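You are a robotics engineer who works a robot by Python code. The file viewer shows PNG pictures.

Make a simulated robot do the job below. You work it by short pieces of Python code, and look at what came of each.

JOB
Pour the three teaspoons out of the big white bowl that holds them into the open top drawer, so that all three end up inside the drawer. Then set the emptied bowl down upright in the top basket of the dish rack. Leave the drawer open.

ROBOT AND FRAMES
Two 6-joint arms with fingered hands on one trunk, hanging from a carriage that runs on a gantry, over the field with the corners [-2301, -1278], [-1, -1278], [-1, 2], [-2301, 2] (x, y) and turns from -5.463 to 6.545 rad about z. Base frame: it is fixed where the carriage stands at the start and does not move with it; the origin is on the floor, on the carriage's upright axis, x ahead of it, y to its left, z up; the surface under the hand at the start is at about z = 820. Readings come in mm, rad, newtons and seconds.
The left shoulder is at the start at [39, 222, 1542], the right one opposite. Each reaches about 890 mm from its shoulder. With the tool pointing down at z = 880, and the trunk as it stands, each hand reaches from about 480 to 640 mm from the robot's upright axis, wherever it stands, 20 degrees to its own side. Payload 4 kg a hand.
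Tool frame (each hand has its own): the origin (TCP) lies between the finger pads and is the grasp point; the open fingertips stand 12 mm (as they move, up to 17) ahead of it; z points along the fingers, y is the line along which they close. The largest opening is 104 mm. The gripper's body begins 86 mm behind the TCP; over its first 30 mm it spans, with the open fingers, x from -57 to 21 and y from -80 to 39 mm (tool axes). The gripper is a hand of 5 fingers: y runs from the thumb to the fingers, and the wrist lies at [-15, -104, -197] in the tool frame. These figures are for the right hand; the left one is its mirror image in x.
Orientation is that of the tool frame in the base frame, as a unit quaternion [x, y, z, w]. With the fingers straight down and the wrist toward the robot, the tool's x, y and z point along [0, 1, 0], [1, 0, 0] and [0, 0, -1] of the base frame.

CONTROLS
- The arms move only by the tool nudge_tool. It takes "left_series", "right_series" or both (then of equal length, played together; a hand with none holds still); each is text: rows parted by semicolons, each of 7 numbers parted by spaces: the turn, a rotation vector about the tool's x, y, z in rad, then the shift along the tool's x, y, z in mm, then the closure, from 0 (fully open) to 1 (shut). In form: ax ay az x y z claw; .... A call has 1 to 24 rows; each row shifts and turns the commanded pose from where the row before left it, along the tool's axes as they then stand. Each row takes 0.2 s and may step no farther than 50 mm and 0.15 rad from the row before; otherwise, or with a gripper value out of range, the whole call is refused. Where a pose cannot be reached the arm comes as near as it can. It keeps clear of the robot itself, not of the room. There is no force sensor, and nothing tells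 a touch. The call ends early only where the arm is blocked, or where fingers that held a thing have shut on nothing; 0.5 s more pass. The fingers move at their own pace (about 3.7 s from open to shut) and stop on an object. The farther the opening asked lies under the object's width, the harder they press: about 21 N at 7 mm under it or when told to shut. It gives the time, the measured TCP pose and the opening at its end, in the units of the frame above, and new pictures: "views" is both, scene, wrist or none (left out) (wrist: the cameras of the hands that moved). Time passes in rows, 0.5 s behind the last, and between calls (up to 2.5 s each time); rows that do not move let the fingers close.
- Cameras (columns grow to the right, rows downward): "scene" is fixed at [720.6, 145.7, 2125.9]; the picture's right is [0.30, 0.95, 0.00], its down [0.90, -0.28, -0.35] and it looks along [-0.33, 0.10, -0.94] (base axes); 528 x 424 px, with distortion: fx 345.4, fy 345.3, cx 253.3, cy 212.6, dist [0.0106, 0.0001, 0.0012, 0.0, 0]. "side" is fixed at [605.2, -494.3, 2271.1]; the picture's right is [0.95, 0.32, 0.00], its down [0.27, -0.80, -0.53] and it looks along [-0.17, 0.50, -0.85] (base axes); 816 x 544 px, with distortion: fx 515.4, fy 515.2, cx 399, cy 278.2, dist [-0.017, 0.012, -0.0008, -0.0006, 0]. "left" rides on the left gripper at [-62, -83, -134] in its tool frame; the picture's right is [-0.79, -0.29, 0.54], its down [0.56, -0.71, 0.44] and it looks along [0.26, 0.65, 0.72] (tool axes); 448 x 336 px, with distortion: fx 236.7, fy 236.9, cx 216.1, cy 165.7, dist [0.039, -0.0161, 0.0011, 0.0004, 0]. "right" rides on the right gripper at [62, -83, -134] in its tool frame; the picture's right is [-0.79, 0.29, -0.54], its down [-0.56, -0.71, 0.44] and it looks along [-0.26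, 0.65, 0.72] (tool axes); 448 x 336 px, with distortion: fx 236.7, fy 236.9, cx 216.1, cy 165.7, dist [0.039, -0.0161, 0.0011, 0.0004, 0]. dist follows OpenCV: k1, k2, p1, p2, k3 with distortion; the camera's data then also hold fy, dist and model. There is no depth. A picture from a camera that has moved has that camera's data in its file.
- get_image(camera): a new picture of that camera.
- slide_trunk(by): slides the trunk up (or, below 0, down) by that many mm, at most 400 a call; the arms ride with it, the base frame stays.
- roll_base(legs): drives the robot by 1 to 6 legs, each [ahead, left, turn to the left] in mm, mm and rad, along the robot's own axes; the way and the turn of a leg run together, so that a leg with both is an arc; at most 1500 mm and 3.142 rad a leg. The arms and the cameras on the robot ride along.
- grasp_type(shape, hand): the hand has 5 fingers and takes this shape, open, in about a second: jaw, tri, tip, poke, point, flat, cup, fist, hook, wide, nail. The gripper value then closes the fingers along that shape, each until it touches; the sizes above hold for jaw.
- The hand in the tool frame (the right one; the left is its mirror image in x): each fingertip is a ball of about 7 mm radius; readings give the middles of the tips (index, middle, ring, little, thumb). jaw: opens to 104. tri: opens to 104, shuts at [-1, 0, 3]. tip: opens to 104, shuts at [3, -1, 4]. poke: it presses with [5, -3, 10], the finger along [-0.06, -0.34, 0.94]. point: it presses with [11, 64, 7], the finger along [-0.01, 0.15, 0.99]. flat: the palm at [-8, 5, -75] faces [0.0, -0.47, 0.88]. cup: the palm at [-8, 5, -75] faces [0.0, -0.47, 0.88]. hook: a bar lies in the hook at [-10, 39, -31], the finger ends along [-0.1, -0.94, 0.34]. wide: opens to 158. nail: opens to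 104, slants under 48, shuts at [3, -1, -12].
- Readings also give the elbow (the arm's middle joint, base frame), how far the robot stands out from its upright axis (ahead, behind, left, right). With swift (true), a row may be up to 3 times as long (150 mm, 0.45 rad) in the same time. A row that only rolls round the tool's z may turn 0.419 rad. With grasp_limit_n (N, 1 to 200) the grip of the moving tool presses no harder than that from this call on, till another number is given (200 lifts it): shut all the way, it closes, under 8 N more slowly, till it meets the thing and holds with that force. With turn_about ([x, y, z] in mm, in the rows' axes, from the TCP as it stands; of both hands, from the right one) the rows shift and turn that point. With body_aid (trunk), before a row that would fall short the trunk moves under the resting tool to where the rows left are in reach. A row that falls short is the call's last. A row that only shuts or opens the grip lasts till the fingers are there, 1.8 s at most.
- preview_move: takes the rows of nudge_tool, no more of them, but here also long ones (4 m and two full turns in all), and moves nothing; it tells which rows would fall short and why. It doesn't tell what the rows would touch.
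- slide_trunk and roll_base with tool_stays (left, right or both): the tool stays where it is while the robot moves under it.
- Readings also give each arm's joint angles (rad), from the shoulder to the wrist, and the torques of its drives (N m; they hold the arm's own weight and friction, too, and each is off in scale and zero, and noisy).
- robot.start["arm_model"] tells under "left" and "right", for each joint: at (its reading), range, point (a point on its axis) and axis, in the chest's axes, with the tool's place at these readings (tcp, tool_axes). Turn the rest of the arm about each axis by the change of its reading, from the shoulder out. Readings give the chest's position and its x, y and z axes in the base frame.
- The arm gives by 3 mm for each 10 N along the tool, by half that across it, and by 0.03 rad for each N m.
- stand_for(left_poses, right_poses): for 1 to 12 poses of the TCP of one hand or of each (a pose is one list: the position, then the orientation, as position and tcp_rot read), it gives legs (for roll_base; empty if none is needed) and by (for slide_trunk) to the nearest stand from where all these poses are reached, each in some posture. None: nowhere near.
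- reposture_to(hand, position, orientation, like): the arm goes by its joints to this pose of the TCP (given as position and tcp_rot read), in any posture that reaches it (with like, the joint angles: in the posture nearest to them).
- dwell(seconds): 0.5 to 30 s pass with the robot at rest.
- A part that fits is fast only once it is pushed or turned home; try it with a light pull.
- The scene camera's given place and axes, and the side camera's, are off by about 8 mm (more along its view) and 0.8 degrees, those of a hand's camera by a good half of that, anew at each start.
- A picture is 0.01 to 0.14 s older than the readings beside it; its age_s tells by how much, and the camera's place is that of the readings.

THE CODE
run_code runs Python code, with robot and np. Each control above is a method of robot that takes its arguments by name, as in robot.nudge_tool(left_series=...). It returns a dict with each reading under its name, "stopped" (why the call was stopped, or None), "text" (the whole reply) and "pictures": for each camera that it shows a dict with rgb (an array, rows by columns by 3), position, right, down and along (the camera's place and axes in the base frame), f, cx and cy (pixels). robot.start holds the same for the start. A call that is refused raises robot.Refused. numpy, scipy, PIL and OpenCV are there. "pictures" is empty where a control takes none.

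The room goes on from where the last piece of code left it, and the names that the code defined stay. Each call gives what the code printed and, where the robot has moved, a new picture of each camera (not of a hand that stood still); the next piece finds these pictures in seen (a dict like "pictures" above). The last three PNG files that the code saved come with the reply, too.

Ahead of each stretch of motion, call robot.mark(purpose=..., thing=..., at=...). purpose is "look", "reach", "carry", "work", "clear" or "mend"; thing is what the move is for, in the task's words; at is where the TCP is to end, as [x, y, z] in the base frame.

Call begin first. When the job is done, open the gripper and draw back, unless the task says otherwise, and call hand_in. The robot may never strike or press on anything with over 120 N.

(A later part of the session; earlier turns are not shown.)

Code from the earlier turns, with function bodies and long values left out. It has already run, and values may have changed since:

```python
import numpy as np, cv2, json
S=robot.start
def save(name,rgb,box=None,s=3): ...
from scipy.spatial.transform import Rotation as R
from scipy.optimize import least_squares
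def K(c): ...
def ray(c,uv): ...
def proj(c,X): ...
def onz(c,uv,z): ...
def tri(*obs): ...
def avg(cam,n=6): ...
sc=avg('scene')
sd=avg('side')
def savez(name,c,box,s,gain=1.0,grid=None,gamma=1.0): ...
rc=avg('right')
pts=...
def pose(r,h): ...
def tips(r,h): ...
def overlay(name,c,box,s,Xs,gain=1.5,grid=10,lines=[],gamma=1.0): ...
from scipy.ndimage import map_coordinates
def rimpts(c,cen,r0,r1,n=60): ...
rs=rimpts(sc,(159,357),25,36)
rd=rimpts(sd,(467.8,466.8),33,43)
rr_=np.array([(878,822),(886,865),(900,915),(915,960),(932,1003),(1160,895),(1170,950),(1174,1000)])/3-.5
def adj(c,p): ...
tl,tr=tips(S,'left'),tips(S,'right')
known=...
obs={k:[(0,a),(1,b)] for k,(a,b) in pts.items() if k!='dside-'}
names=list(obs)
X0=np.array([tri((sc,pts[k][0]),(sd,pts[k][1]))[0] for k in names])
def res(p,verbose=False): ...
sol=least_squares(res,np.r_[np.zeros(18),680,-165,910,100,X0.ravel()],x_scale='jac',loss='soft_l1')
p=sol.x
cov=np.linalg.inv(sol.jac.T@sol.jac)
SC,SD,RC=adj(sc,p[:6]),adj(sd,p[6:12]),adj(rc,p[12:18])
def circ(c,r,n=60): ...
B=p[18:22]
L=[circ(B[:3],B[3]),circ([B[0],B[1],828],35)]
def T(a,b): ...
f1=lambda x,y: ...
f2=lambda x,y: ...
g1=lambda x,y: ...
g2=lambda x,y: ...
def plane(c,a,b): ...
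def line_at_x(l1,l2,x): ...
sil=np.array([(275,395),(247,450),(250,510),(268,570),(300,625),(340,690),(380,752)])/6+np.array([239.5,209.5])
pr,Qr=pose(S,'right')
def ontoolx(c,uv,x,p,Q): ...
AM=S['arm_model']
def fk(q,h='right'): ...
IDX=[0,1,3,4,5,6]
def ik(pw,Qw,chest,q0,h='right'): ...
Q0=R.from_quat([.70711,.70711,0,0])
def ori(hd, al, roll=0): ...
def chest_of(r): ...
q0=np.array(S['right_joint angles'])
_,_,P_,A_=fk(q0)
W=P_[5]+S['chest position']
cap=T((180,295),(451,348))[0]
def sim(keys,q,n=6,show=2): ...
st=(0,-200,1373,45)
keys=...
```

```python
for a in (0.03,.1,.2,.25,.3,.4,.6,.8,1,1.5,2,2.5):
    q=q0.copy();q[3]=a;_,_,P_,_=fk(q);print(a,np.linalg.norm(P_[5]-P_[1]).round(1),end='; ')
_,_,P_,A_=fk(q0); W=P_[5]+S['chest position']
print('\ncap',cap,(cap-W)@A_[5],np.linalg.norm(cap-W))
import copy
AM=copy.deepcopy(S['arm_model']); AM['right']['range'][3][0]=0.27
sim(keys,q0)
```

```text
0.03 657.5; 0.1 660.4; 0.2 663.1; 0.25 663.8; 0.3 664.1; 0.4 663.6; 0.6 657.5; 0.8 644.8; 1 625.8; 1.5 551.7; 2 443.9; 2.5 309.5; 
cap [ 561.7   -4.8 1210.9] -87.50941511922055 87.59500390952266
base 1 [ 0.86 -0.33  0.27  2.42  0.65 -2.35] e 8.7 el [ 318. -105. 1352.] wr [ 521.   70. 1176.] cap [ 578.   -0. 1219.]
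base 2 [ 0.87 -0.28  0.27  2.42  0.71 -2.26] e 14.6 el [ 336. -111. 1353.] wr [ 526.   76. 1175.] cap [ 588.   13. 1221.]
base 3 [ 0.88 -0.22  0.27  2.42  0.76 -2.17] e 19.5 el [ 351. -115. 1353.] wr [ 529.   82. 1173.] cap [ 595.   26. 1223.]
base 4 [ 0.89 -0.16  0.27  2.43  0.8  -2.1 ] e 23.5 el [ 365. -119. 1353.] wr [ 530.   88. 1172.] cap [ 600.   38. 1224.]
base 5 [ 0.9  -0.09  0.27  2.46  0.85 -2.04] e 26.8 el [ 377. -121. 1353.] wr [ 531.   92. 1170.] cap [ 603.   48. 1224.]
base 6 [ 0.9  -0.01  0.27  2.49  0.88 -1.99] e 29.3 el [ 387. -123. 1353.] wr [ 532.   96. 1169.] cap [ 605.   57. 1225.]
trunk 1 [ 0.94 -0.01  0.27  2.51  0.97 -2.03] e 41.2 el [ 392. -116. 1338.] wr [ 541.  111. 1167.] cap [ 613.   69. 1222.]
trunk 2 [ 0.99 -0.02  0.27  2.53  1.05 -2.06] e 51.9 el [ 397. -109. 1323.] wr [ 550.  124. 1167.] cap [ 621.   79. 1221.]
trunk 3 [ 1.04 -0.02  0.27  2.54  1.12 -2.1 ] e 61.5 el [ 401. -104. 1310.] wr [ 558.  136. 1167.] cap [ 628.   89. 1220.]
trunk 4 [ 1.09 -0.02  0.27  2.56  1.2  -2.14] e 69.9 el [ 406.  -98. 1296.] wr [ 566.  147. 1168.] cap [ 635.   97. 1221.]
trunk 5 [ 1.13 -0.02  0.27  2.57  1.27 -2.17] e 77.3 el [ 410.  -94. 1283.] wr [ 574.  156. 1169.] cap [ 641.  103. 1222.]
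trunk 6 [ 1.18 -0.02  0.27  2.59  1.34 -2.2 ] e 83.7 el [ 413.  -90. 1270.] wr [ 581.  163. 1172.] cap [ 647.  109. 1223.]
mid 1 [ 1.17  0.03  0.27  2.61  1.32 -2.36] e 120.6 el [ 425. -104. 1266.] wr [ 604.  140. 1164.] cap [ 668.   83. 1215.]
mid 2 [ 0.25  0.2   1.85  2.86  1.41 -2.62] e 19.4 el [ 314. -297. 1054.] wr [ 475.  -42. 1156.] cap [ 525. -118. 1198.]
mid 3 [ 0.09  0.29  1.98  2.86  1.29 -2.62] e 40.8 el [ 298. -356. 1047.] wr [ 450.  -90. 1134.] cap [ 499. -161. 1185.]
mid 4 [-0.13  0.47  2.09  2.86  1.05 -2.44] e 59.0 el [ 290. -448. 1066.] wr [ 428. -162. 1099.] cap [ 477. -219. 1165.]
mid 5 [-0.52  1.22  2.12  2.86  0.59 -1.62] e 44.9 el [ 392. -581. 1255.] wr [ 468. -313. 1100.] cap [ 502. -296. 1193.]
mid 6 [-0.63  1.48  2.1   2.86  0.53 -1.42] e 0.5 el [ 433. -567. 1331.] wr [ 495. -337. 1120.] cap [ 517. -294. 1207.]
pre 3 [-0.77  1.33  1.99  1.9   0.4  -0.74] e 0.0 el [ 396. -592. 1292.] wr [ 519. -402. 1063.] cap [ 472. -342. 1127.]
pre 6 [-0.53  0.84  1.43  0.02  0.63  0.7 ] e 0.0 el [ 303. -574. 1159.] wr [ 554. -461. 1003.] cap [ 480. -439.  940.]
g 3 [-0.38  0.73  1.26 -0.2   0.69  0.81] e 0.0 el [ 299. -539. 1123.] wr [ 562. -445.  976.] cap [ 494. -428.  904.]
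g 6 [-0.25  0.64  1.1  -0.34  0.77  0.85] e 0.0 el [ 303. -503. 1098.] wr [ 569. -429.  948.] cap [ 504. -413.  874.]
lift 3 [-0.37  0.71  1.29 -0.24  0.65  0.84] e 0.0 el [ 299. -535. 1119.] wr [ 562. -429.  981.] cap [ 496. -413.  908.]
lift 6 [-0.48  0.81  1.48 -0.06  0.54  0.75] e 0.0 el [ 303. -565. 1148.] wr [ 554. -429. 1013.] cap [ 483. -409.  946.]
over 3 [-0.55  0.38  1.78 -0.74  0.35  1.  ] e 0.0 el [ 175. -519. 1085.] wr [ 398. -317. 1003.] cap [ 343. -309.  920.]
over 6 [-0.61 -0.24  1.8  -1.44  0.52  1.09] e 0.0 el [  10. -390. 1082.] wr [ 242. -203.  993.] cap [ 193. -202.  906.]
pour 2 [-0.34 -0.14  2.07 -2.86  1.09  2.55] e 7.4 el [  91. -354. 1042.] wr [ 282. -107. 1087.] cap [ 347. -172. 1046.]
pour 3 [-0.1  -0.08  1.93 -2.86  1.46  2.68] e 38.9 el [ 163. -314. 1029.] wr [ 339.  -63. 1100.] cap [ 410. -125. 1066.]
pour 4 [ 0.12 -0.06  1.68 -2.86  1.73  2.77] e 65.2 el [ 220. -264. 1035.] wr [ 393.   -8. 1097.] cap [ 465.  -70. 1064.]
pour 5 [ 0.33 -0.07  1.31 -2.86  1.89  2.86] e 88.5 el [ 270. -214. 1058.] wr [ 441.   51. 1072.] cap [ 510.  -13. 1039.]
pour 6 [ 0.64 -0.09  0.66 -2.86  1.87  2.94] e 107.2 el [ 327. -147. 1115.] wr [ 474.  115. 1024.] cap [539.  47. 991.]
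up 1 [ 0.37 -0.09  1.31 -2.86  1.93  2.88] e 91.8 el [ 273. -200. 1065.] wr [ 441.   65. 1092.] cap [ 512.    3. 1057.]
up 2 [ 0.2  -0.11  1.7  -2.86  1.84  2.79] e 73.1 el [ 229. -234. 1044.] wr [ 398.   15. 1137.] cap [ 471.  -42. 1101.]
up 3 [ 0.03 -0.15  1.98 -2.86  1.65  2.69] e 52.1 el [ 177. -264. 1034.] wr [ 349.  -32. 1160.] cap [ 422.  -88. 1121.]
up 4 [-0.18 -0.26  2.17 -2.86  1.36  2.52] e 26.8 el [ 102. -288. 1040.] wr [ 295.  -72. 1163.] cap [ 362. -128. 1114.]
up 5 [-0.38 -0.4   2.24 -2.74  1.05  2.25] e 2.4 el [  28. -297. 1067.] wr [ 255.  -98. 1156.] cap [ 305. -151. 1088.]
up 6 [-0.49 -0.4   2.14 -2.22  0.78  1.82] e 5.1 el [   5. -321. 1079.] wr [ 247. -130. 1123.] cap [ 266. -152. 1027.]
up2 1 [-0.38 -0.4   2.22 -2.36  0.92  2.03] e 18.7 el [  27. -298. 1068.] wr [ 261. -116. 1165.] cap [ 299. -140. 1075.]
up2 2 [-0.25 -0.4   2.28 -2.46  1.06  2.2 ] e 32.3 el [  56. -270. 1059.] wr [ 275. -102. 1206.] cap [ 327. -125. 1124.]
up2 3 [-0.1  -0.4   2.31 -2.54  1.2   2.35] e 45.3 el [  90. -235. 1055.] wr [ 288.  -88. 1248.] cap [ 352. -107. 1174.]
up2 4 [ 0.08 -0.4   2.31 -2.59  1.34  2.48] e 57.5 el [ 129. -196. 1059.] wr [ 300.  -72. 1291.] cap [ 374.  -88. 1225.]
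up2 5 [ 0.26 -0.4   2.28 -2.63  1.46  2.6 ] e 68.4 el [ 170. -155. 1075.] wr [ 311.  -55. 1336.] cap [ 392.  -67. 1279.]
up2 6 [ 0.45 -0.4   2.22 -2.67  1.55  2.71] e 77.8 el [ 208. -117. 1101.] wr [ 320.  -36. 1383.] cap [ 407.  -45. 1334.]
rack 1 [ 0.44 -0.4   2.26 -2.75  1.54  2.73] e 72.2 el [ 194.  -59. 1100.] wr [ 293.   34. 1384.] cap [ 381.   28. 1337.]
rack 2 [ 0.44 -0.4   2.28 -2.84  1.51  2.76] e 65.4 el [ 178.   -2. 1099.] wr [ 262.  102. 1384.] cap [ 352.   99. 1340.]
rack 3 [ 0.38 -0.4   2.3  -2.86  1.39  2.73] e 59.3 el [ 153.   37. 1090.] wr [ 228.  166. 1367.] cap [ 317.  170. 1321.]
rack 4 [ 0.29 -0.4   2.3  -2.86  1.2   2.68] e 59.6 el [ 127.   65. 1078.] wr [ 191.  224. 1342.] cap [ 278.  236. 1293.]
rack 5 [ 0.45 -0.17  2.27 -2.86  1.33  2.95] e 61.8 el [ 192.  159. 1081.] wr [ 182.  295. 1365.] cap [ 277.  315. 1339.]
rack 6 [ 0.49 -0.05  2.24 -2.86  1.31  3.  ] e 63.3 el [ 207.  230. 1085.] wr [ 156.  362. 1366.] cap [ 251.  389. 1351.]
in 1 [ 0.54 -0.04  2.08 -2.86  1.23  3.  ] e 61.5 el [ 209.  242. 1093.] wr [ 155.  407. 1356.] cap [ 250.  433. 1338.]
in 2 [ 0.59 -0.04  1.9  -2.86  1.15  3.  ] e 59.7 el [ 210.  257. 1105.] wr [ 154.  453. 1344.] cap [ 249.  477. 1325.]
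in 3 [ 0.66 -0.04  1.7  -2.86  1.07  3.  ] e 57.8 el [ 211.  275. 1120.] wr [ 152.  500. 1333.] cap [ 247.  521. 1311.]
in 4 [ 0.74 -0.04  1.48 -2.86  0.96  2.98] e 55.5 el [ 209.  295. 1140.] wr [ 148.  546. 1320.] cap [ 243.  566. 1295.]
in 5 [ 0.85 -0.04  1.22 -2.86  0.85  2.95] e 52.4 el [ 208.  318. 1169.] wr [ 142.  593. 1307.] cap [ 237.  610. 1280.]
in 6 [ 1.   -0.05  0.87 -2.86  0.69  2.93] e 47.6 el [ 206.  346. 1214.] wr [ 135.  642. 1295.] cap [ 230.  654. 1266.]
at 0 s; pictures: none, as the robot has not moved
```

```python
AM['right']['range'][3][0]=0.36
qg=np.array([-.2,.6,0,1.2,2.3,-1,-2.]); qp=np.array([.5,-.2,0,1.0,0,-1.7,0])
for yb,psi,D in[(-200,45,170),(-150,35,180),(-150,45,180),(-150,45,230),(-130,55,230),(-200,55,200),(-130,45,280)]:
    ch=(np.array([0,yb,1543-D]),np.radians(psi)); print('--',yb,psi,D)
    for hd in(65,80):
        u=np.array([np.cos(np.radians(hd)),np.sin(np.radians(hd)),0]); g=np.array([677,-164,875])-75*u
        for nm,pp in(('g',g),('pre',g-35*u+[0,0,55])):
            q,e,P_,A_=ik(pp,ori(hd,43),ch,qg); print(nm,hd,q[IDX].round(2),round(e,1),P_[3].round())
    for hd,pp in((70,(310,60,870)),(55,(290,70,870))):
        for al in(-50,-75):
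            q,e,P_,A_=ik(pp,ori(hd,al),ch,qp); print('pour',hd,al,q[IDX].round(2),round(e,1),P_[3].round())
```

```text
-- -200 45 170
g 65 [-0.26  0.89  1.22  2.86 -0.68 -2.08] 3.2 [ 356. -536. 1155.]
pre 65 [-0.33  1.05  1.3   2.86 -0.72 -1.93] 39.6 [ 379. -559. 1202.]
g 80 [ 0.02  0.84  0.89  2.53 -1.11 -1.95] 0.0 [ 393. -486. 1145.]
pre 80 [-0.21  1.04  1.11  2.8  -1.03 -1.96] 0.0 [ 391. -545. 1197.]
pour 70 -50 [ 0.5  -0.4   0.96 -0.24 -1.81 -0.15] 50.2 [ 218. -107. 1110.]
pour 70 -75 [ 0.79 -0.4   0.36 -0.2  -1.83  0.02] 33.5 [ 264.  -61. 1170.]
pour 55 -50 [ 0.48 -0.4   0.99 -0.18 -1.83  0.1 ] 51.6 [ 214. -111. 1107.]
pour 55 -75 [ 0.79 -0.4   0.36 -0.08 -1.83  0.25] 19.3 [ 265.  -60. 1172.]
-- -150 35 180
g 65 [-0.08  0.8   1.23  2.49 -0.77 -1.84] 0.0 [ 312. -505. 1122.]
pre 65 [-0.28  1.03  1.4   2.83 -0.68 -1.94] 0.0 [ 313. -563. 1184.]
g 80 [ 0.28  0.74  0.77  2.23 -1.28 -1.86] 0.0 [ 375. -442. 1127.]
pre 80 [ 0.08  0.91  1.04  2.43 -1.18 -1.76] 0.0 [ 355. -506. 1155.]
pour 70 -50 [ 0.51 -0.4   0.95 -0.15 -1.86 -0.27] 87.7 [ 231.  -96. 1100.]
pour 70 -75 [ 0.77 -0.4   0.36 -0.15 -1.86 -0.07] 75.5 [ 283.  -60. 1158.]
pour 55 -50 [ 0.48 -0.4   0.99 -0.09 -1.87 -0.02] 88.4 [ 224. -101. 1095.]
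pour 55 -75 [ 0.77 -0.4   0.36 -0.03 -1.87  0.15] 61.5 [ 283.  -60. 1157.]
-- -150 45 180
g 65 [-0.26  0.95  1.1   2.86 -0.85 -2.04] 19.6 [ 368. -493. 1161.]
pre 65 [-0.27  1.07  1.06  2.86 -1.02 -1.94] 55.0 [ 388. -503. 1194.]
g 80 [-0.03  0.91  0.82  2.62 -1.21 -1.99] 0.0 [ 396. -455. 1152.]
pre 80 [-0.23  1.09  0.97  2.86 -1.18 -1.99] 5.3 [ 397. -500. 1201.]
pour 70 -50 [ 0.33 -0.4   1.27 -0.31 -1.93 -0.26] 45.5 [ 184.  -91. 1073.]
pour 70 -75 [ 0.65 -0.4   0.56 -0.31 -1.97 -0.05] 22.5 [ 243.  -32. 1129.]
pour 55 -50 [ 0.31 -0.4   1.3  -0.24 -1.95 -0.  ] 46.9 [ 180.  -95. 1071.]
pour 55 -75 [ 0.61 -0.4   0.66 -0.2  -2.01  0.17] 14.4 [ 236.  -39. 1120.]
-- -150 45 230
g 65 [-0.29  1.06  1.19  2.86 -0.83 -1.92] 39.9 [ 386. -505. 1144.]
pre 65 [-0.26  1.16  1.09  2.86 -1.07 -1.83] 75.7 [ 404. -507. 1171.]
g 80 [-0.21  1.06  1.06  2.82 -1.07 -1.97] 0.0 [ 395. -496. 1143.]
pre 80 [-0.21  1.17  0.99  2.86 -1.24 -1.9 ] 25.5 [ 411. -503. 1176.]
pour 70 -50 [ 0.35 -0.4   1.38 -0.3  -2.01 -0.28] 59.6 [ 188.  -88. 1026.]
pour 70 -75 [ 0.81 -0.4   0.36 -0.24 -2.01 -0.01] 42.8 [ 268.   -8. 1116.]
pour 55 -50 [ 0.32 -0.4   1.41 -0.23 -2.01 -0.02] 62.8 [ 182.  -93. 1022.]
pour 55 -75 [ 0.82 -0.4   0.36 -0.11 -2.01  0.22] 42.7 [ 269.   -6. 1119.]
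-- -130 55 230
g 65 [-0.05  0.98  0.36  2.86 -1.56 -2.06] 74.6 [ 452. -373. 1121.]
pre 65 [-0.1   1.09  0.36  2.86 -1.68 -1.96] 100.7 [ 464. -388. 1151.]
g 80 [-0.12  1.04  0.47  2.86 -1.56 -2.07] 31.0 [ 454. -388. 1137.]
pre 80 [-0.1   1.12  0.36  2.86 -1.75 -2.  ] 49.1 [ 469. -391. 1162.]
pour 70 -50 [ 0.15 -0.4   1.7  -0.46 -2.01 -0.32] 26.4 [ 139.  -86. 1004.]
pour 70 -75 [ 0.29 -0.4   1.23 -0.61 -2.01 -0.24] 68.9 [ 165.  -49. 1019.]
pour 55 -50 [ 0.12 -0.4   1.74 -0.39 -2.01 -0.05] 32.6 [ 135.  -92. 1002.]
pour 55 -75 [ 0.27 -0.4   1.31 -0.47 -2.01  0.02] 83.1 [ 160.  -56. 1015.]
-- -200 55 200
g 65 [-0.21  0.97  0.84  2.86 -1.09 -2.  ] 67.4 [ 432. -467. 1147.]
pre 65 [ 0.01  0.96  0.36  2.86 -1.61 -2.05] 98.1 [ 455. -431. 1145.]
g 80 [-0.2   1.    0.8   2.86 -1.23 -2.05] 21.3 [ 440. -467. 1156.]
pre 80 [-0.16  1.08  0.66  2.86 -1.46 -1.99] 48.2 [ 457. -465. 1177.]
pour 70 -50 [ 0.34 -0.4   1.36 -0.38 -1.97 -0.17] 13.8 [ 172. -108. 1054.]
pour 70 -75 [ 0.69 -0.35  0.59 -0.26 -2.01  0.03] 14.8 [ 241.  -39. 1114.]
pour 55 -50 [ 0.33 -0.4   1.39 -0.31 -1.99  0.1 ] 16.0 [ 170. -111. 1053.]
pour 55 -75 [ 0.72 -0.32  0.57 -0.07 -2.01  0.27] 21.6 [ 253.  -39. 1116.]
-- -130 45 280
g 65 [-0.26  1.16  1.14  2.86 -0.97 -1.83] 64.2 [ 404. -487. 1121.]
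pre 65 [-0.19  1.22  0.97  2.86 -1.27 -1.76] 96.4 [ 420. -483. 1141.]
g 80 [-0.22  1.17  1.04  2.86 -1.17 -1.9 ] 19.0 [ 410. -483. 1124.]
pre 80 [-0.16  1.24  0.91  2.86 -1.39 -1.82] 44.3 [ 425. -481. 1148.]
pour 70 -50 [ 0.28 -0.4   1.59 -0.34 -2.01 -0.36] 87.4 [173. -82. 967.]
pour 70 -75 [ 0.84 -0.4   0.36 -0.26 -2.01 -0.03] 82.2 [ 272.   17. 1074.]
pour 55 -50 [ 0.24 -0.4   1.64 -0.25 -2.01 -0.09] 92.2 [166. -90. 963.]
pour 55 -75 [ 0.85 -0.4   0.36 -0.12 -2.01  0.19] 85.1 [ 273.   18. 1077.]
at 0 s; pictures: none, as the robot has not moved
```

```python
RG=np.array(AM['right']['range'])[IDX]
def marg(q,e):
    m=np.minimum(q[IDX]-RG[:,0],RG[:,1]-q[IDX])*np.array([1,2,.5,.7,1,1]); return m.min()-e/100
out=[]
for yb,psi in[(-130,35),(-130,42),(-170,38),(-170,45),(-130,50),(-200,50)]:
    best=[]
    for D in(140,180,220):
        ch=(np.array([0,yb,1543-D]),np.radians(psi))
        for hd in(75,85):
            u=np.array([np.cos(np.radians(hd)),np.sin(np.radians(hd)),0]); g=np.array([677,-164,875])-75*u
            m=min(marg(*ik(pp,ori(hd,al),ch,qg)[:2]) for pp,al in((g,43),(g-30*u+[0,0,50],38),(g+[-20,0,40],43)))
            best.append((round(m,2),D,hd))
    bp=[]
    for D in(40,110,180):
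        ch=(np.array([0,yb,1543-D]),np.radians(psi))
        for hd,pp in((20,(270,70,870)),(55,(300,40,870)),(85,(350,20,870)),(110,(380,30,870))):
            m=min(marg(*ik(pp,ori(hd,al),ch,qp)[:2]) for al in(-30,-50,-75))
            bp.append((round(m,2),D,hd))
    print(yb,psi,'G',[tuple(map(float,b)) for b in sorted(best)[::-1][:3]],'\n   P',[tuple(map(float,b)) for b in sorted(bp)[::-1][:7]])
```

```text
-130 35 G [(0.24, 180.0, 75.0), (0.21, 220.0, 85.0), (0.16, 220.0, 75.0)] 
   P [(-0.43, 40.0, 55.0), (-0.46, 110.0, 85.0), (-0.51, 40.0, 85.0), (-0.64, 180.0, 85.0), (-0.64, 110.0, 55.0), (-0.65, 40.0, 110.0), (-0.67, 40.0, 20.0)]
-130 42 G [(0.08, 140.0, 75.0), (0.07, 220.0, 85.0), (-0.0, 180.0, 85.0)] 
   P [(-0.17, 110.0, 85.0), (-0.22, 40.0, 55.0), (-0.26, 40.0, 110.0), (-0.26, 40.0, 85.0), (-0.29, 110.0, 110.0), (-0.35, 180.0, 85.0), (-0.41, 110.0, 55.0)]
-170 38 G [(0.28, 220.0, 85.0), (0.2, 180.0, 75.0), (0.19, 140.0, 75.0)] 
   P [(-0.5, 110.0, 85.0), (-0.5, 40.0, 55.0), (-0.61, 180.0, 85.0), (-0.61, 40.0, 85.0), (-0.65, 110.0, 55.0), (-0.67, 40.0, 20.0), (-0.73, 40.0, 110.0)]
-170 45 G [(0.12, 180.0, 85.0), (0.03, 140.0, 75.0), (0.0, 220.0, 85.0)] 
   P [(-0.13, 110.0, 85.0), (-0.27, 110.0, 110.0), (-0.31, 180.0, 85.0), (-0.34, 40.0, 55.0), (-0.38, 40.0, 110.0), (-0.38, 40.0, 85.0), (-0.41, 110.0, 55.0)]
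-130 50 G [(-0.09, 180.0, 85.0), (-0.16, 140.0, 85.0), (-0.22, 140.0, 75.0)] 
   P [(0.1, 110.0, 85.0), (0.03, 110.0, 110.0), (-0.07, 40.0, 55.0), (-0.09, 180.0, 85.0), (-0.09, 40.0, 110.0), (-0.11, 40.0, 85.0), (-0.15, 180.0, 110.0)]
-200 50 G [(-0.02, 180.0, 85.0), (-0.03, 140.0, 85.0), (-0.16, 140.0, 75.0)] 
   P [(-0.11, 110.0, 110.0), (-0.12, 110.0, 85.0), (-0.14, 180.0, 85.0), (-0.22, 180.0, 110.0), (-0.29, 110.0, 55.0), (-0.31, 40.0, 20.0), (-0.37, 40.0, 55.0)]
at 0 s; pictures: none, as the robot has not moved
```

```python
qg=np.array([-.3,.7,0,1.1,0,1,.7])
for yb,psi in[(-160,58),(-190,58),(-160,65),(-200,65),(-240,65),(-200,72),(-250,72)]:
  for D in(80,110,140):
    ch=(np.array([0,yb,1543-D]),np.radians(psi))
    hd=65;u=np.array([np.cos(np.radians(hd)),np.sin(np.radians(hd)),0]); g=np.array([677,-164,875])-75*u
    q,e,_,_=ik(g,ori(hd,43),ch,qg)
    bp=[]
    for hd,pp in((65,(315,50,870)),(80,(340,40,870))):
        bp.append(float(round(min(marg(*ik(pp,ori(hd,al),ch,qp)[:2]) for al in(-30,-50,-75)),2)))
    print(yb,psi,D,q[IDX].round(2),round(marg(q,e),2),bp)
qa,e,P_,_=ik((585,-262,1060),ori(55,33),chest_of(S),qg); print(qa.round(2),e)
for t in np.linspace(0,1,9):
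    p_,R_,PP,_=fk(q0+(qa-q0)*t); print((p_+S['chest position']).round(),(R_@[0,.6,.8]).round(2),(R_@[1,0,0]).round(2))
```

```text
-160 58 80 [-0.17  0.58  0.37 -0.11  1.26  0.6 ] 0.01 [0.07, 0.05]
-160 58 110 [-0.41  0.65  0.78  0.05  1.05  0.58] 0.21 [0.09, 0.14]
-160 58 140 [-0.57  0.72  1.03  0.2   0.93  0.52] 0.33 [-0.07, 0.02]
-190 58 80 [-0.22  0.57  0.54 -0.09  1.13  0.59] 0.09 [-0.09, -0.11]
-190 58 110 [-0.4   0.63  0.86  0.04  0.96  0.57] 0.25 [0.06, 0.03]
-190 58 140 [-0.54  0.7   1.09  0.18  0.85  0.51] 0.36 [0.0, 0.09]
-160 65 80 [-0.29  0.58  0.36  0.07  1.31  0.56] -0.01 [0.14, 0.18]
-160 65 110 [-0.56  0.65  0.8   0.26  1.09  0.49] 0.22 [0.01, 0.05]
-160 65 140 [-0.73  0.73  1.05  0.43  0.99  0.41] 0.35 [-0.25, -0.13]
-200 65 80 [-0.37  0.58  0.62  0.12  1.12  0.52] 0.13 [0.02, -0.01]
-200 65 110 [-0.55  0.65  0.93  0.27  0.97  0.45] 0.28 [0.1, 0.15]
-200 65 140 [-0.71  0.73  1.15  0.45  0.88  0.36] 0.4 [-0.06, 0.01]
-240 65 80 [-0.36  0.57  0.74  0.12  0.99  0.49] 0.19 [-0.18, -0.2]
-240 65 110 [-0.52  0.63  1.01  0.27  0.86  0.43] 0.32 [-0.05, -0.07]
-240 65 140 [-0.66  0.72  1.22  0.45  0.78  0.32] 0.43 [0.1, 0.07]
-200 72 80 [-0.47  0.57  0.59  0.28  1.19  0.48] 0.11 [0.15, 0.16]
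-200 72 110 [-0.68  0.64  0.93  0.46  1.04  0.38] 0.28 [0.01, 0.05]
-200 72 140 [-0.85  0.73  1.16  0.65  0.98  0.27] 0.31 [-0.24, -0.16]
-250 72 80 [-0.49  0.57  0.79  0.32  1.01  0.41] 0.21 [-0.08, -0.1]
-250 72 110 [-0.66  0.65  1.06  0.5   0.9   0.31] 0.35 [0.09, 0.05]
-250 72 140 [-0.81  0.74  1.27  0.7   0.85  0.18] 0.35 [0.01, 0.05]
[ 0.43  0.36  0.    0.67 -1.43  1.16  1.25] 3.8684395821143623e-13
[619.  76. 982.] [ 0.6 -0.  -0.8] [ 0.  1. -0.]
[653. -68. 960.] [ 0.69 -0.31 -0.65] [ 0.27  0.95 -0.17]
[ 686. -204.  984.] [ 0.78 -0.52 -0.36] [ 0.47  0.86 -0.21]
[ 713. -304. 1048.] [ 0.84 -0.54 -0.01] [ 0.53  0.83 -0.15]
[ 729. -347. 1125.] [ 0.88 -0.36  0.3 ] [ 0.41  0.91 -0.11]
[ 729. -336. 1181.] [ 0.89 -0.02  0.45] [ 0.11  0.98 -0.17]
[ 706. -293. 1188.] [0.85 0.37 0.38] [-0.29  0.92 -0.25]
[ 658. -257. 1140.] [0.73 0.67 0.08] [-0.65  0.73 -0.22]
[ 585. -262. 1060.] [ 0.54  0.77 -0.34] [-0.82  0.57  0.  ]
at 0 s; pictures: none, as the robot has not moved
```

```python
for hd,al,pp in((45,30,(615,-295,1070)),(35,30,(618,-290,1070))):
    qa,e,P_,_=ik(pp,ori(hd,al),chest_of(S),qg); print(qa.round(2),round(e,2))
    for t in np.linspace(0,1,9):
        p_,R_,PP,_=fk(q0+(qa-q0)*t); tp=p_+S['chest position']+np.array(S['right_fingertips'])@R_.T
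        print((p_+S['chest position']).round(),tp[:,0].max().round(),tp[:,2].min().round())
st=(0,-200,1438,65)
keys=[('s',618,-290,1070,35,30,0,0,1543,0),('base',618,-290,1070,35,30,0,-200,1543,65),('trunk',618,-290,965,35,30,*st),
('pre',631,-262,925,65,43,*st),('g',645,-232,875,65,43,*st),('lift',630,-225,925,65,43,*st),('over',320,20,925,70,43,*st)]
q=sim(keys,qa,show=3)
```

```text
[ 0.45  0.38  0.    0.71 -1.46  1.01  1.38] 0.0
[619.  76. 982.] 678.0 979.0
[659. -67. 963.] 716.0 948.0
[ 695. -202.  988.] 747.0 957.0
[ 723. -301. 1051.] 764.0 1004.0
[ 739. -347. 1125.] 767.0 1070.0
[ 739. -342. 1179.] 756.0 1122.0
[ 719. -310. 1186.] 742.0 1131.0
[ 677. -284. 1144.] 719.0 1096.0
[ 615. -295. 1070.] 681.0 1039.0
[ 0.34  0.36  0.    0.89 -1.49  0.8   1.54] 0.0
[619.  76. 982.] 678.0 979.0
[663. -60. 964.] 720.0 949.0
[ 700. -186.  987.] 751.0 955.0
[ 726. -280. 1044.] 766.0 998.0
[ 737. -326. 1111.] 766.0 1057.0
[ 732. -327. 1160.] 754.0 1103.0
[ 710. -301. 1168.] 740.0 1114.0
[ 671. -280. 1134.] 717.0 1087.0
[ 618. -290. 1070.] 681.0 1039.0
base 2 [-0.2   0.66  1.32 -0.98  0.36  1.53] e 0.0 el [ 175. -463. 1270.] wr [ 472. -411. 1189.] cap [ 437. -430. 1097.]
base 3 [-0.49  0.77  1.62  0.1   0.05  0.65] e 7.2 el [ 206. -517. 1311.] wr [ 480. -413. 1189.] cap [ 412. -362. 1135.]
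base 4 [-0.92  1.27  1.9   2.05  0.61 -0.78] e 0.0 el [ 361. -551. 1457.] wr [ 472. -411. 1189.] cap [ 453. -337. 1253.]
base 5 [-1.15  1.3   1.92  2.04  0.92 -0.64] e 8.9 el [ 431. -517. 1478.] wr [ 470. -407. 1178.] cap [ 442. -328. 1233.]
base 6 [-1.15  1.06  1.88  1.97  1.01 -0.65] e 33.0 el [ 433. -512. 1447.] wr [ 463. -399. 1148.] cap [ 435. -321. 1204.]
trunk 1 [-1.15  1.06  1.88  1.97  1.01 -0.65] e 33.0 el [ 433. -512. 1430.] wr [ 463. -399. 1130.] cap [ 435. -321. 1187.]
trunk 2 [-1.15  1.06  1.88  1.97  1.01 -0.65] e 33.0 el [ 433. -512. 1412.] wr [ 463. -399. 1113.] cap [ 435. -321. 1169.]
trunk 3 [-1.15  1.06  1.88  1.97  1.01 -0.65] e 33.0 el [ 433. -512. 1395.] wr [ 463. -399. 1095.] cap [ 435. -321. 1152.]
trunk 4 [-1.15  1.06  1.88  1.97  1.01 -0.65] e 33.0 el [ 433. -512. 1377.] wr [ 463. -399. 1078.] cap [ 435. -321. 1134.]
trunk 5 [-1.15  1.06  1.88  1.97  1.01 -0.65] e 33.0 el [ 433. -512. 1360.] wr [ 463. -399. 1060.] cap [ 435. -321. 1117.]
trunk 6 [-1.15  1.06  1.88  1.97  1.01 -0.65] e 33.0 el [ 433. -512. 1342.] wr [ 463. -399. 1043.] cap [ 435. -321. 1099.]
pre 1 [-1.15  1.03  1.81  1.77  0.94 -0.53] e 24.9 el [ 424. -518. 1339.] wr [ 478. -417. 1037.] cap [ 434. -341. 1085.]
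pre 2 [-1.15  1.02  1.75  1.59  0.89 -0.41] e 14.9 el [ 419. -521. 1337.] wr [ 493. -431. 1036.] cap [ 436. -358. 1074.]
pre 3 [-1.15  1.01  1.71  1.44  0.87 -0.31] e 3.4 el [ 418. -522. 1336.] wr [ 507. -440. 1037.] cap [ 439. -373. 1066.]
pre 4 [-1.08  0.94  1.6   1.19  0.83 -0.15] e 0.0 el [ 400. -525. 1315.] wr [ 521. -448. 1027.] cap [ 443. -388. 1041.]
pre 6 [-0.85  0.78  1.25  0.58  0.92  0.28] e 0.0 el [ 369. -509. 1253.] wr [ 555. -459.  998.] cap [ 466. -423.  971.]
g 2 [-0.74  0.72  1.14  0.46  0.93  0.35] e 0.0 el [ 362. -492. 1228.] wr [ 560. -449.  981.] cap [ 472. -415.  948.]
g 4 [-0.64  0.68  1.02  0.35  0.95  0.41] e 0.0 el [ 357. -472. 1204.] wr [ 565. -439.  965.] cap [ 479. -407.  925.]
g 6 [-0.53  0.64  0.89  0.25  0.99  0.47] e 0.0 el [ 356. -447. 1183.] wr [ 569. -429.  948.] cap [ 485. -399.  904.]
lift 2 [-0.63  0.68  1.05  0.35  0.91  0.4 ] e 0.0 el [ 357. -470. 1203.] wr [ 564. -427.  965.] cap [ 478. -394.  926.]
lift 4 [-0.72  0.72  1.2   0.47  0.86  0.32] e 0.0 el [ 362. -489. 1224.] wr [ 559. -425.  981.] cap [ 471. -390.  950.]
lift 6 [-0.81  0.78  1.33  0.61  0.82  0.23] e 0.0 el [ 371. -503. 1247.] wr [ 554. -422.  998.] cap [ 464. -385.  976.]
over 2 [-0.85  0.62  1.72  0.7   0.56 -0.12] e 0.0 el [ 318. -515. 1230.] wr [ 457. -343.  998.] cap [ 367. -302. 1010.]
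over 4 [-0.75  0.23  1.83  0.22  0.32 -0.03] e 0.0 el [ 203. -478. 1172.] wr [ 359. -263.  998.] cap [ 267. -226. 1001.]
over 6 [-0.65 -0.16  1.74 -0.51  0.33  0.32] e 0.0 el [  92. -400. 1149.] wr [ 262. -183.  998.] cap [ 171. -156.  967.]
at 0 s; pictures: none, as the robot has not moved
```

```python
qg=np.array([-.2,.6,0,1.2,2.3,-1,-2.])
D=120
for yb,psi in[(-250,30),(-250,36),(-300,30),(-300,36),(-200,34),(-200,38)]:
    ch=(np.array([0,yb,1543-D]),np.radians(psi))
    for hd in(65,70):
        u=np.array([np.cos(np.radians(hd)),np.sin(np.radians(hd)),0]); g=np.array([677,-164,875])-75*u
        print(yb,psi,hd,[(lambda r:(r[0][[3,4,5]].round(2).tolist(),int(r[1])))(ik(pp,ori(hd,al),ch,qg)) for pp,al in((g,43),(g-33*u+[0,0,50],40),(g+[-100,20,50],43))])
for xb,yb,psi in[(-200,0,32),(-170,0,36),(-150,0,36),(-150,-30,40),(-120,-60,45),(-170,0,45)]:
    ch=(np.array([xb,yb,1543-D]),np.radians(psi))
    print(xb,yb,psi,[(lambda r:(r[0][[1,3,4,5]].round(2).tolist(),int(r[1])))(ik((315,40,870),ori(72,al),ch,qp if al<20 else qg)) for al in(43,0,-50,-75)])
```

```text
-250 30 65 [([0.97, 2.04, -0.84], 0), ([1.38, 1.89, -0.71], 0), ([1.66, 1.75, -0.58], 0)]
-250 30 70 [([0.78, 2.02, -1.0], 0), ([1.25, 1.93, -0.85], 0), ([1.59, 1.83, -0.69], 0)]
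-250 36 65 [([1.04, 2.23, -0.77], 0), ([1.42, 2.16, -0.59], 0), ([1.7, 2.02, -0.43], 0)]
-250 36 70 [([0.89, 2.19, -0.93], 0), ([1.3, 2.17, -0.75], 0), ([1.62, 2.09, -0.56], 0)]
-300 30 65 [([0.96, 1.93, -0.79], 0), ([1.39, 1.69, -0.7], 0), ([1.65, 1.52, -0.61], 0)]
-300 30 70 [([0.78, 1.94, -0.94], 0), ([1.27, 1.77, -0.83], 0), ([1.58, 1.63, -0.71], 0)]
-300 36 65 [([1.06, 2.1, -0.72], 0), ([1.46, 1.89, -0.57], 0), ([1.71, 1.67, -0.47], 0)]
-300 36 70 [([0.91, 2.09, -0.87], 0), ([1.34, 1.96, -0.71], 0), ([1.64, 1.8, -0.57], 0)]
-200 34 65 [([0.97, 2.28, -0.87], 0), ([1.34, 2.29, -0.68], 0), ([1.64, 2.29, -0.49], 0)]
-200 34 70 [([0.79, 2.22, -1.03], 0), ([1.22, 2.26, -0.84], 0), ([1.56, 2.28, -0.62], 0)]
-200 38 65 [([0.99, 2.44, -0.84], 0), ([1.33, 2.53, -0.64], 0), ([1.61, 2.63, -0.46], 0)]
-200 38 70 [([0.84, 2.36, -1.0], 0), ([1.22, 2.45, -0.8], 0), ([1.55, 2.55, -0.58], 0)]
-200 0 32 [([0.41, 1.44, 2.0, -0.74], 0), ([0.11, 1.7, 0.53, -1.21], 0), ([-0.16, 0.96, -0.27, -1.64], 0), ([-0.2, 0.36, -0.46, -1.62], 24)]
-170 0 36 [([0.47, 1.54, 2.16, -0.63], 0), ([0.15, 1.83, 0.53, -1.16], 0), ([-0.14, 1.18, -0.26, -1.72], 0), ([-0.17, 0.36, -0.42, -1.67], 3)]
-150 0 36 [([0.46, 1.59, 2.16, -0.61], 0), ([0.12, 1.88, 0.49, -1.16], 0), ([-0.17, 1.25, -0.29, -1.74], 0), ([-0.2, 0.48, -0.44, -1.73], 0)]
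-150 -30 40 [([0.45, 1.61, 2.19, -0.54], 0), ([0.11, 1.88, 0.45, -1.13], 0), ([-0.15, 1.24, -0.26, -1.75], 0), ([-0.17, 0.42, -0.39, -1.72], 0)]
-120 -60 45 [([0.43, 1.68, 2.3, -0.44], 0), ([0.06, 1.94, 0.35, -1.1], 0), ([-0.16, 1.33, -0.26, -1.78], 0), ([-0.18, 0.63, -0.36, -1.83], 0)]
-170 0 45 [([0.62, 1.51, 2.67, -0.57], 0), ([0.35, 1.92, 0.59, -0.99], 0), ([0.01, 1.38, -0.09, -1.8], 0), ([-0.05, 0.71, -0.32, -1.84], 0)]
at 0 s; pictures: none, as the robot has not moved
```

```python
last=S
def leg_to(r,x,y,psi):
    cp,ps=chest_of(r); th=np.radians(psi)-ps
    d=R.from_euler('z',-ps-th/2).apply([x-cp[0],y-cp[1],0])/np.sinc(th/2/np.pi)
    return [round(float(d[0]),1),round(float(d[1]),1),round(float(th),4)]
def brief(r):
    global last; last=r
    for k in('stopped','clock','right_position','right_tcp_rot','right_opening','right_fingertips','right_joint angles','right_joint torques','left_position','robot x, y, heading','chest position','chest axes'): print(k,r.get(k))
leg=leg_to(S,-3,-230,34); print(leg)
robot.mark(purpose='reach',thing='big white bowl',at=[645,-232,875])
r=robot.roll_base(legs=[leg]); brief(r); print(r['text'][:300])
```

```text
[-69.9, -221.3, 0.5934]
stopped None
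clock 2.1
right_position [466.8, 179.3, 981.5]
right_tcp_rot [0.469, 0.883, 0.0, 0.0]
right_opening 103.8
right_fingertips [[10.5, 57.3, 2.9], [-9.9, 59.1, 3.6], [-30.8, 58.4, 0.1], [-54.7, 55.6, -17.9], [0.7, -58.8, 1.6]]
right_joint angles [0.874, -0.377, 0.0, 0.213, 2.426, 0.578, -2.423]
right_joint torques [19.59, -5.46, 0.84, 4.67, 0.75, -0.98, 0.06]
left_position [46.7, 215.6, 981.6]
robot x, y, heading [-1.9, -230.5, 0.595]
chest position [-1.5, -233.1, 1542.1]
chest axes [[0.8293, 0.5587, 0.0001], [-0.5587, 0.8293, 0.0002], [0.0, -0.0002, 1.0]]
clock: 2.1
left_position: [46.7, 215.6, 981.6]
left_tcp_rot: [0.469, 0.883, -0.001, 0.0]
left_opening: 103.7
left_shape: jaw
left_fingertips: [[-10.0, 57.7, 2.8], [8.9, 59.0, 4.2], [31.6, 58.7, 0.7], [55.2, 55.4, -17.7], [0.4, -58.5, 2.2]]
left_joint angles: [-0.604, 0.321, 0.0, 2.009, 0.147, -0.749
at 2 s; pictures: scene, right, left, side
```

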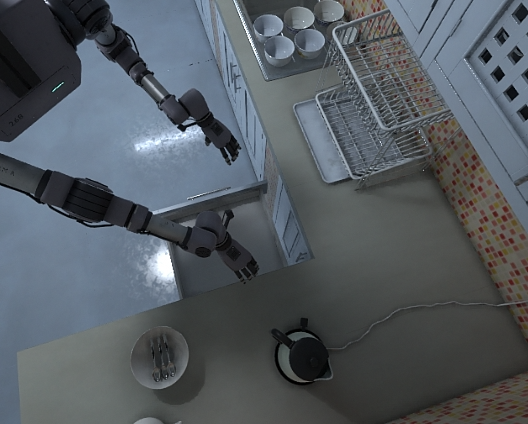

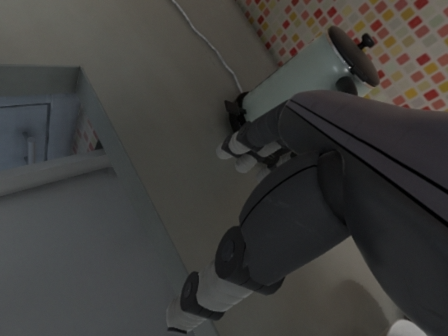

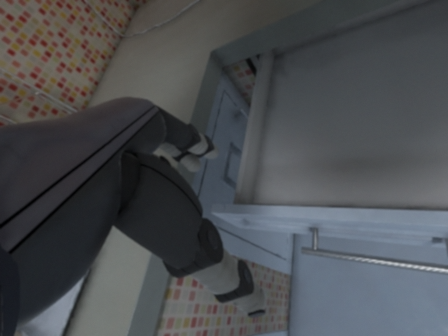

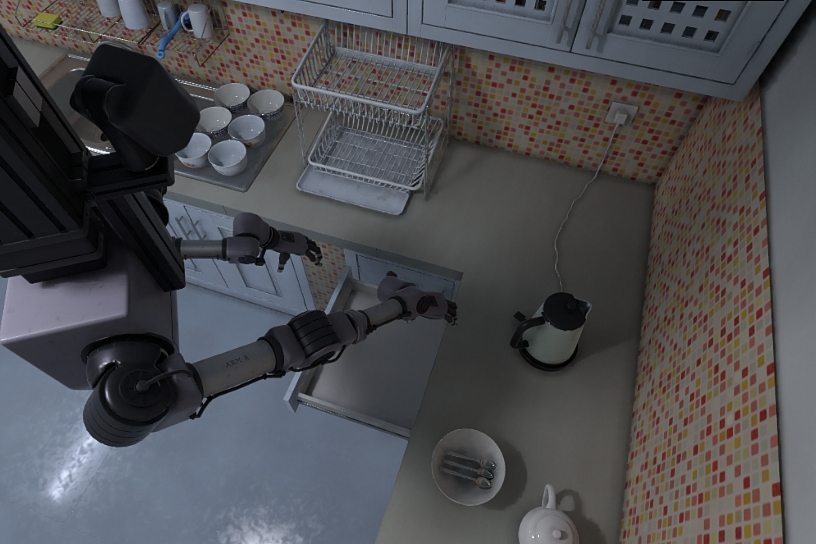

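```python
R1=r; snap1={k:avg(k,4) for k in('scene','side','right')}
ch=chest_of(r); q1=np.array(r['right_joint angles'])
tgt=(625,-278,1058); Qt=ori(62,35)
qa,e,P_,_=ik(tgt,Qt,ch,qg); print(qa.round(2),round(e,2),P_[3].round())
Z=R.from_euler('z',ch[1])
for t in np.linspace(0,1,11):
    p_,R_,PP,_=fk(q1+(qa-q1)*t); tp=Z.apply(p_+np.array(S['right_fingertips'])@R_.T)+ch[0]
    print((Z.apply(p_)+ch[0]).round(),tp[:,0].max().round(),tp[:,2].min().round())
print(np.array(tgt)+Qt.apply(S['right_fingertips'])-[0,0,110])
```

```text
[-0.15  0.73  0.    1.58  1.9  -0.5  -1.28] 0.0 [ 277. -590. 1283.]
[468. 179. 981.] 544.0 978.0
[540. 133. 959.] 612.0 950.0
[603.  75. 945.] 670.0 929.0
[654.  10. 941.] 716.0 918.0
[691. -57. 946.] 751.0 917.0
[ 714. -118.  960.] 771.0 926.0
[ 722. -170.  981.] 778.0 942.0
[ 716. -211. 1004.] 773.0 963.0
[ 697. -241. 1026.] 757.0 985.0
[ 666. -262. 1044.] 729.0 1005.0
[ 625. -278. 1058.] 690.0 1023.0
[[ 638.5457362  -230.15860352  978.49038887]
 [ 657.43858503 -238.07943386  978.94942003]
 [ 674.68051932 -250.17021012  981.41494868]
 [ 689.85917387 -272.53161459  994.55367145]
 [ 602.20014809 -319.38924676  912.96306227]]
at 2 s; pictures: none, as the robot has not moved
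```

```python
rim=circ(B[:3],95,90)
for tgt,hd,al in[((625,-278,1058),62,35),((605,-290,1085),62,43),((580,-280,1085),62,43),((570,-270,1090),65,45),((610,-300,1100),65,45),((550,-250,1090),62,43)]:
    Qt=ori(hd,al); qa,e,P_,_=ik(tgt,Qt,ch,qg); m=[];xs=[]
    for t in np.linspace(0,1,41):
        p_,R_,PP,_=fk(q1+(qa-q1)*t); tp=Z.apply(p_+np.array(S['right_fingertips'])@R_.T)+ch[0]
        m.append(np.linalg.norm(tp[:,None]-rim[None],axis=2).min()-7); xs.append(tp[:,0].max())
    print(tgt,hd,al,qa.round(2),round(e,1),round(min(m)),round(max(xs)))
```

```text
(625, -278, 1058) 62 35 [-0.15  0.73  0.    1.58  1.9  -0.5  -1.28] 0.0 7 778
(605, -290, 1085) 62 43 [-0.25  0.85  0.    1.57  2.52 -0.49 -1.78] 0.0 0 772
(580, -280, 1085) 62 43 [-0.31  0.85  0.    1.65  2.55 -0.42 -1.81] 0.0 2 762
(570, -270, 1090) 65 45 [-0.3   0.83  0.    1.65  2.57 -0.49 -1.85] 0.0 3 759
(610, -300, 1100) 65 45 [-0.23  0.9   0.    1.51  2.64 -0.59 -1.85] 0.0 1 778
(550, -250, 1090) 62 43 [-0.36  0.78  0.    1.82  2.3  -0.31 -1.62] 0.0 2 753
at 2 s; pictures: none, as the robot has not moved
```

```python
def rows_from(p0,Qa,poses):
    out=[];p=np.array(p0,float);Q=Qa
    for pn,Qn,c in poses:
        rv=(Q.inv()*Qn).as_rotvec(); d=Q.inv().apply(np.array(pn)-p)
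        out.append('%.4f %.4f %.4f %.2f %.2f %.2f %.3f'%(*rv,*d,c)); p=np.array(pn,float);Q=Qn
    return '; '.join(out)
p1,Q1=pose(R1,'right')
tgt=np.array((625,-278,1058.)); Qt=ori(62,35); qa,e,P_,_=ik(tgt,Qt,ch,qg)
poses=[];x=np.array([.6,-.3,.8]);n=15
for i in range(1,n+1):
    t=i/n; s=.5*t+.5*(3*t*t-2*t**3)
    w=q1[4:]+(qa[4:]-q1[4:])*s; pp=p1+(tgt-p1)*s
    f=lambda x:Z.apply(fk(np.r_[x[0],x[1],0,x[2],w])[0])+ch[0]-pp
    x=least_squares(f,x,bounds=([-1,-.4,.33],[2,2,2.5])).x; q=np.r_[x[0],x[1],0,x[2],w]
    p_,R_,_,_=fk(q); poses.append((Z.apply(p_)+ch[0],Z*R.from_matrix(R_),.55*min(1,t*1.3))); print(q.round(2),poses[-1][0].round(),poses[-1][1].apply([0,.6,.8]).round(2),poses[-1][1].apply([1,0,0]).round(2))
txt=rows_from(p1,Q1,poses)
pv=robot.preview_move(right_series=txt); print(pv['text']); print(pv.keys())
ext=poses+[(np.array((560,-150,1000.)),ori(65,30),.5),(np.array((450,-150,950.)),ori(65,-40),.5)]
print(robot.preview_move(right_series=rows_from(p1,Q1,ext))['text'])
```

```text
[ 0.41 -0.38  0.    0.92  2.4   0.54 -2.38] [473. 161. 985.] [ 0.64  0.42 -0.64] [-0.38  0.9   0.21]
[ 0.3  -0.37  0.    1.06  2.38  0.48 -2.32] [481. 138. 988.] [ 0.7   0.43 -0.57] [-0.34  0.9   0.26]
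[ 0.21 -0.34  0.    1.19  2.35  0.41 -2.25] [491. 110. 993.] [ 0.75  0.43 -0.5 ] [-0.3   0.9   0.31]
[ 0.12 -0.31  0.    1.29  2.31  0.34 -2.17] [502.  78. 998.] [ 0.8   0.43 -0.42] [-0.3   0.89  0.35]
[ 0.05 -0.25  0.    1.37  2.27  0.26 -2.09] [ 514.   44. 1004.] [ 0.83  0.44 -0.34] [-0.31  0.88  0.37]
[-0.01 -0.18  0.    1.44  2.23  0.17 -1.99] [ 526.    7. 1010.] [ 0.85  0.46 -0.26] [-0.36  0.86  0.37]
[-0.05 -0.09  0.    1.5   2.18  0.08 -1.9 ] [ 539.  -30. 1017.] [ 0.85  0.5  -0.18] [-0.42  0.84  0.35]
[-0.09  0.02  0.    1.54  2.14 -0.01 -1.81] [ 552.  -68. 1023.] [ 0.82  0.56 -0.12] [-0.51  0.81  0.3 ]
[-0.12  0.14  0.    1.57  2.1  -0.09 -1.71] [ 566. -106. 1029.] [ 0.77  0.63 -0.08] [-0.6   0.77  0.24]
[-0.14  0.27  0.    1.59  2.05 -0.18 -1.62] [ 578. -143. 1035.] [ 0.71  0.7  -0.08] [-0.68  0.71  0.18]
[-0.15  0.4   0.    1.6   2.01 -0.26 -1.53] [ 590. -177. 1041.] [ 0.64  0.76 -0.1 ] [-0.75  0.65  0.11]
[-0.15  0.51  0.    1.6   1.98 -0.34 -1.46] [ 601. -208. 1046.] [ 0.58  0.8  -0.15] [-0.8   0.59  0.06]
[-0.15  0.6   0.    1.6   1.94 -0.4  -1.39] [ 611. -236. 1051.] [ 0.52  0.83 -0.21] [-0.84  0.54  0.03]
[-0.15  0.67  0.    1.59  1.92 -0.46 -1.33] [ 619. -260. 1055.] [ 0.48  0.84 -0.26] [-0.87  0.5   0.01]
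[-0.15  0.73  0.    1.58  1.9  -0.5  -1.28] [ 625. -278. 1058.] [ 0.45  0.84 -0.31] [-0.88  0.47  0.  ]
right hand would fall short: row 1, 2, 3, 4, 5, 6, 7, 8, 9, 10, 11, 12, 13, 14, 15 (row 1: joint 2, 3 at its end (1 is at the shoulder); short by 17.0 mm and 0.314 rad; another posture of the arm reaches the last pose; with body_aid the robot looks for a place from which the rows are in reach)
right fingertips at the last pose, as now bent (base frame): [[639.0, -230.0, 1088.0], [658.0, -239.0, 1088.0], [675.0, -251.0, 1091.0], [690.0, -274.0, 1104.0], [603.0, -320.0, 1022.0]]
dict_keys(['stopped', 'text', 'right hand would fall short', 'right fingertips at the last pose, as now bent (base frame)', 'pictures'])
right hand would fall short: row 1, 2, 3, 4, 5, 6, 7, 8, 9, 10, 11, 12, 13, 14, 15, 16, 17 (row 1: joint 2, 3 at its end (1 is at the shoulder); short by 17.0 mm and 0.314 rad; no clear posture reaches the last pose from here; it does with the tool turned by [-0.105, 0.209, -0.122] rad about the base axes; with body_aid the robot looks for a place from which the rows are in reach)
right fingertips at the last pose, as now bent (base frame): [[458.0, -107.0, 910.0], [478.0, -116.0, 908.0], [498.0, -123.0, 911.0], [523.0, -125.0, 928.0], [431.0, -193.0, 986.0]]
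at 2 s; pictures: scene, side
```

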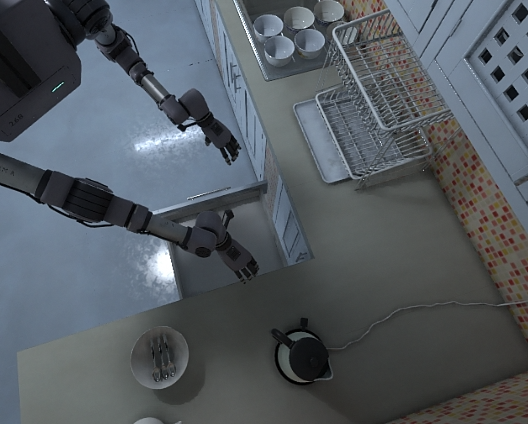

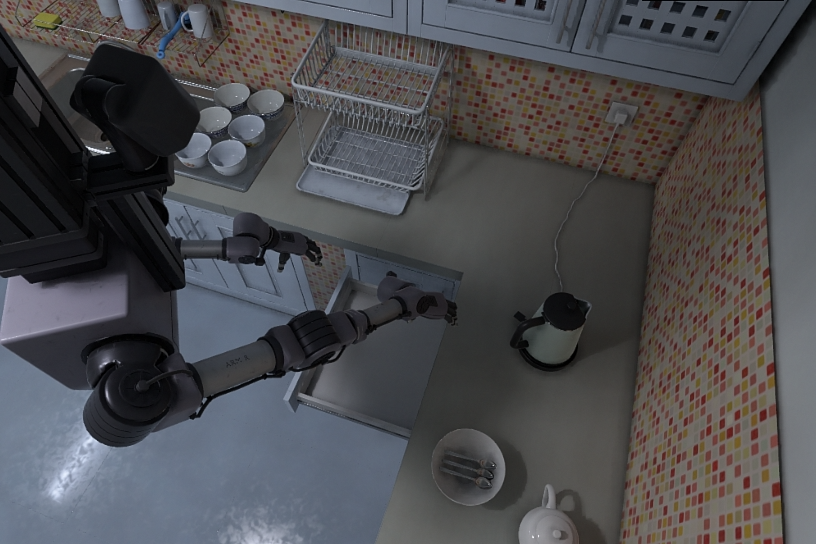

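```python
for mid,hd,al in[((545,-70,1035),50,43),((545,-70,1035),55,40),((555,-100,1040),55,40)]:
    Qm=ori(hd,al); qm,e,P_,_=ik(mid,Qm,ch,qg); m=[];zs=[]
    for t in np.linspace(0,1,41):
        p_,R_,PP,_=fk(q1+(qm-q1)*t); tp=Z.apply(p_+np.array(S['right_fingertips'])@R_.T)+ch[0]
        m.append(np.linalg.norm(tp[:,None]-rim[None],axis=2).min()-7); zs.append(tp[:,2].min())
    print(mid,hd,al,qm.round(2),round(e,1),round(min(m)),round(min(zs)))
```

```text
(545, -70, 1035) 50 43 [-0.09 -0.03  0.    1.65  1.01 -0.32 -1.07] 0.0 104 951
(545, -70, 1035) 55 40 [-0.07  0.    0.    1.65  0.97 -0.44 -1.01] 0.0 105 958
(555, -100, 1040) 55 40 [-0.1   0.09  0.    1.69  1.03 -0.43 -0.98] 0.0 87 953
at 2 s; pictures: none, as the robot has not moved
```

```python
robot.mark(purpose='reach',thing='big white bowl',at=[645,-232,875])
r=robot.reposture_to(hand='right',position=list(map(float,mid)),orientation=Qm.as_quat().tolist(),like=qm.tolist()); brief(r)
from scipy.interpolate import PchipInterpolator
def hdal(Q):
    x=Q.apply([1,0,0]); hd=np.degrees(np.arctan2(-x[0],x[1])); u=np.array([np.cos(np.radians(hd)),np.sin(np.radians(hd)),0]); z=Q.apply([0,0,1])
    return hd,np.degrees(np.arctan2(z@u,-z[2]))
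def path(r,keys,ease=True):
    # keys: (row index, x,y,z,heading,alpha,claw); first key gives only the claw at row 0
    p,Q=pose(r,'right'); hd,al=hdal(Q)
    ks=np.array([[0,*p,hd,al,keys[0]]]+[list(k) for k in keys[1:]],float); n=int(ks[-1,0])
    if ease: ks=np.vstack([np.r_[-1,ks[0,1:]],ks,np.r_[n+1,ks[-1,1:]]])
    f=PchipInterpolator(ks[:,0],ks[:,1:])
    return [(v[:3],ori(v[3],v[4]),float(np.clip(v[5],0,1))) for v in f(np.arange(1,n+1))]
def check(r,poses,every=2):
    q=np.array(r['right_joint angles']); ch=chest_of(r); p,Q=pose(r,'right'); txt=rows_from(p,Q,poses)
    for i,(pn,Qn,c) in enumerate(poses):
        q,e,P_,A_=ik(pn,Qn,ch,q)
        if i%every==every-1 or e>1: print(i+1,pn.round(),np.round(hdal(Qn)),q[IDX].round(2),'e',round(e,1),'el',P_[3].round(),'step',round(np.linalg.norm(pn-p)),round((Q.inv()*Qn).magnitude(),3))
        p,Q=pn,Qn
    print(robot.preview_move(right_series=txt)['text'].split('\n')[0]); return txt
txt=check(r,path(r,[0,(8,625,-278,1055,65,38,.5)]))
```

```text
stopped None
clock 4.9
right_position [555.3, -100.3, 1040.0]
right_tcp_rot [0.283, 0.895, 0.328, 0.104]
right_opening 103.9
right_fingertips [[10.5, 57.3, 2.9], [-9.9, 59.1, 3.6], [-30.8, 58.4, 0.1], [-54.7, 55.6, -17.9], [0.7, -58.8, 1.6]]
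right_joint angles [-0.096, 0.089, 0.0, 1.688, 1.044, -0.428, -0.993]
right_joint torques [7.17, 2.62, 0.97, 6.99, 0.17, 0.53, 0.09]
left_position [46.8, 215.7, 980.4]
robot x, y, heading [-1.8, -230.9, 0.595]
chest position [-1.5, -233.6, 1542.3]
chest axes [[0.8291, 0.5591, -0.0001], [-0.5591, 0.8291, 0.0], [0.0, 0.0001, 1.0]]
2 [ 566. -128. 1042.] [56. 40.] [-0.11  0.19  1.7   1.16 -0.44 -1.01] e 0.0 el [ 188. -455. 1203.] step 22 0.02
4 [ 590. -189. 1048.] [60. 39.] [-0.13  0.44  1.67  1.51 -0.45 -1.14] e 0.0 el [ 229. -522. 1229.] step 35 0.033
6 [ 614. -250. 1053.] [63. 38.] [-0.12  0.66  1.55  1.95 -0.53 -1.4 ] e 0.0 el [ 271. -572. 1268.] step 31 0.029
8 [ 625. -278. 1055.] [65. 38.] [-0.11  0.73  1.47  2.11 -0.6  -1.51] e 0.0 el [ 287. -586. 1285.] step 8 0.008
every row is in reach
at 5 s; pictures: scene, right, side
```

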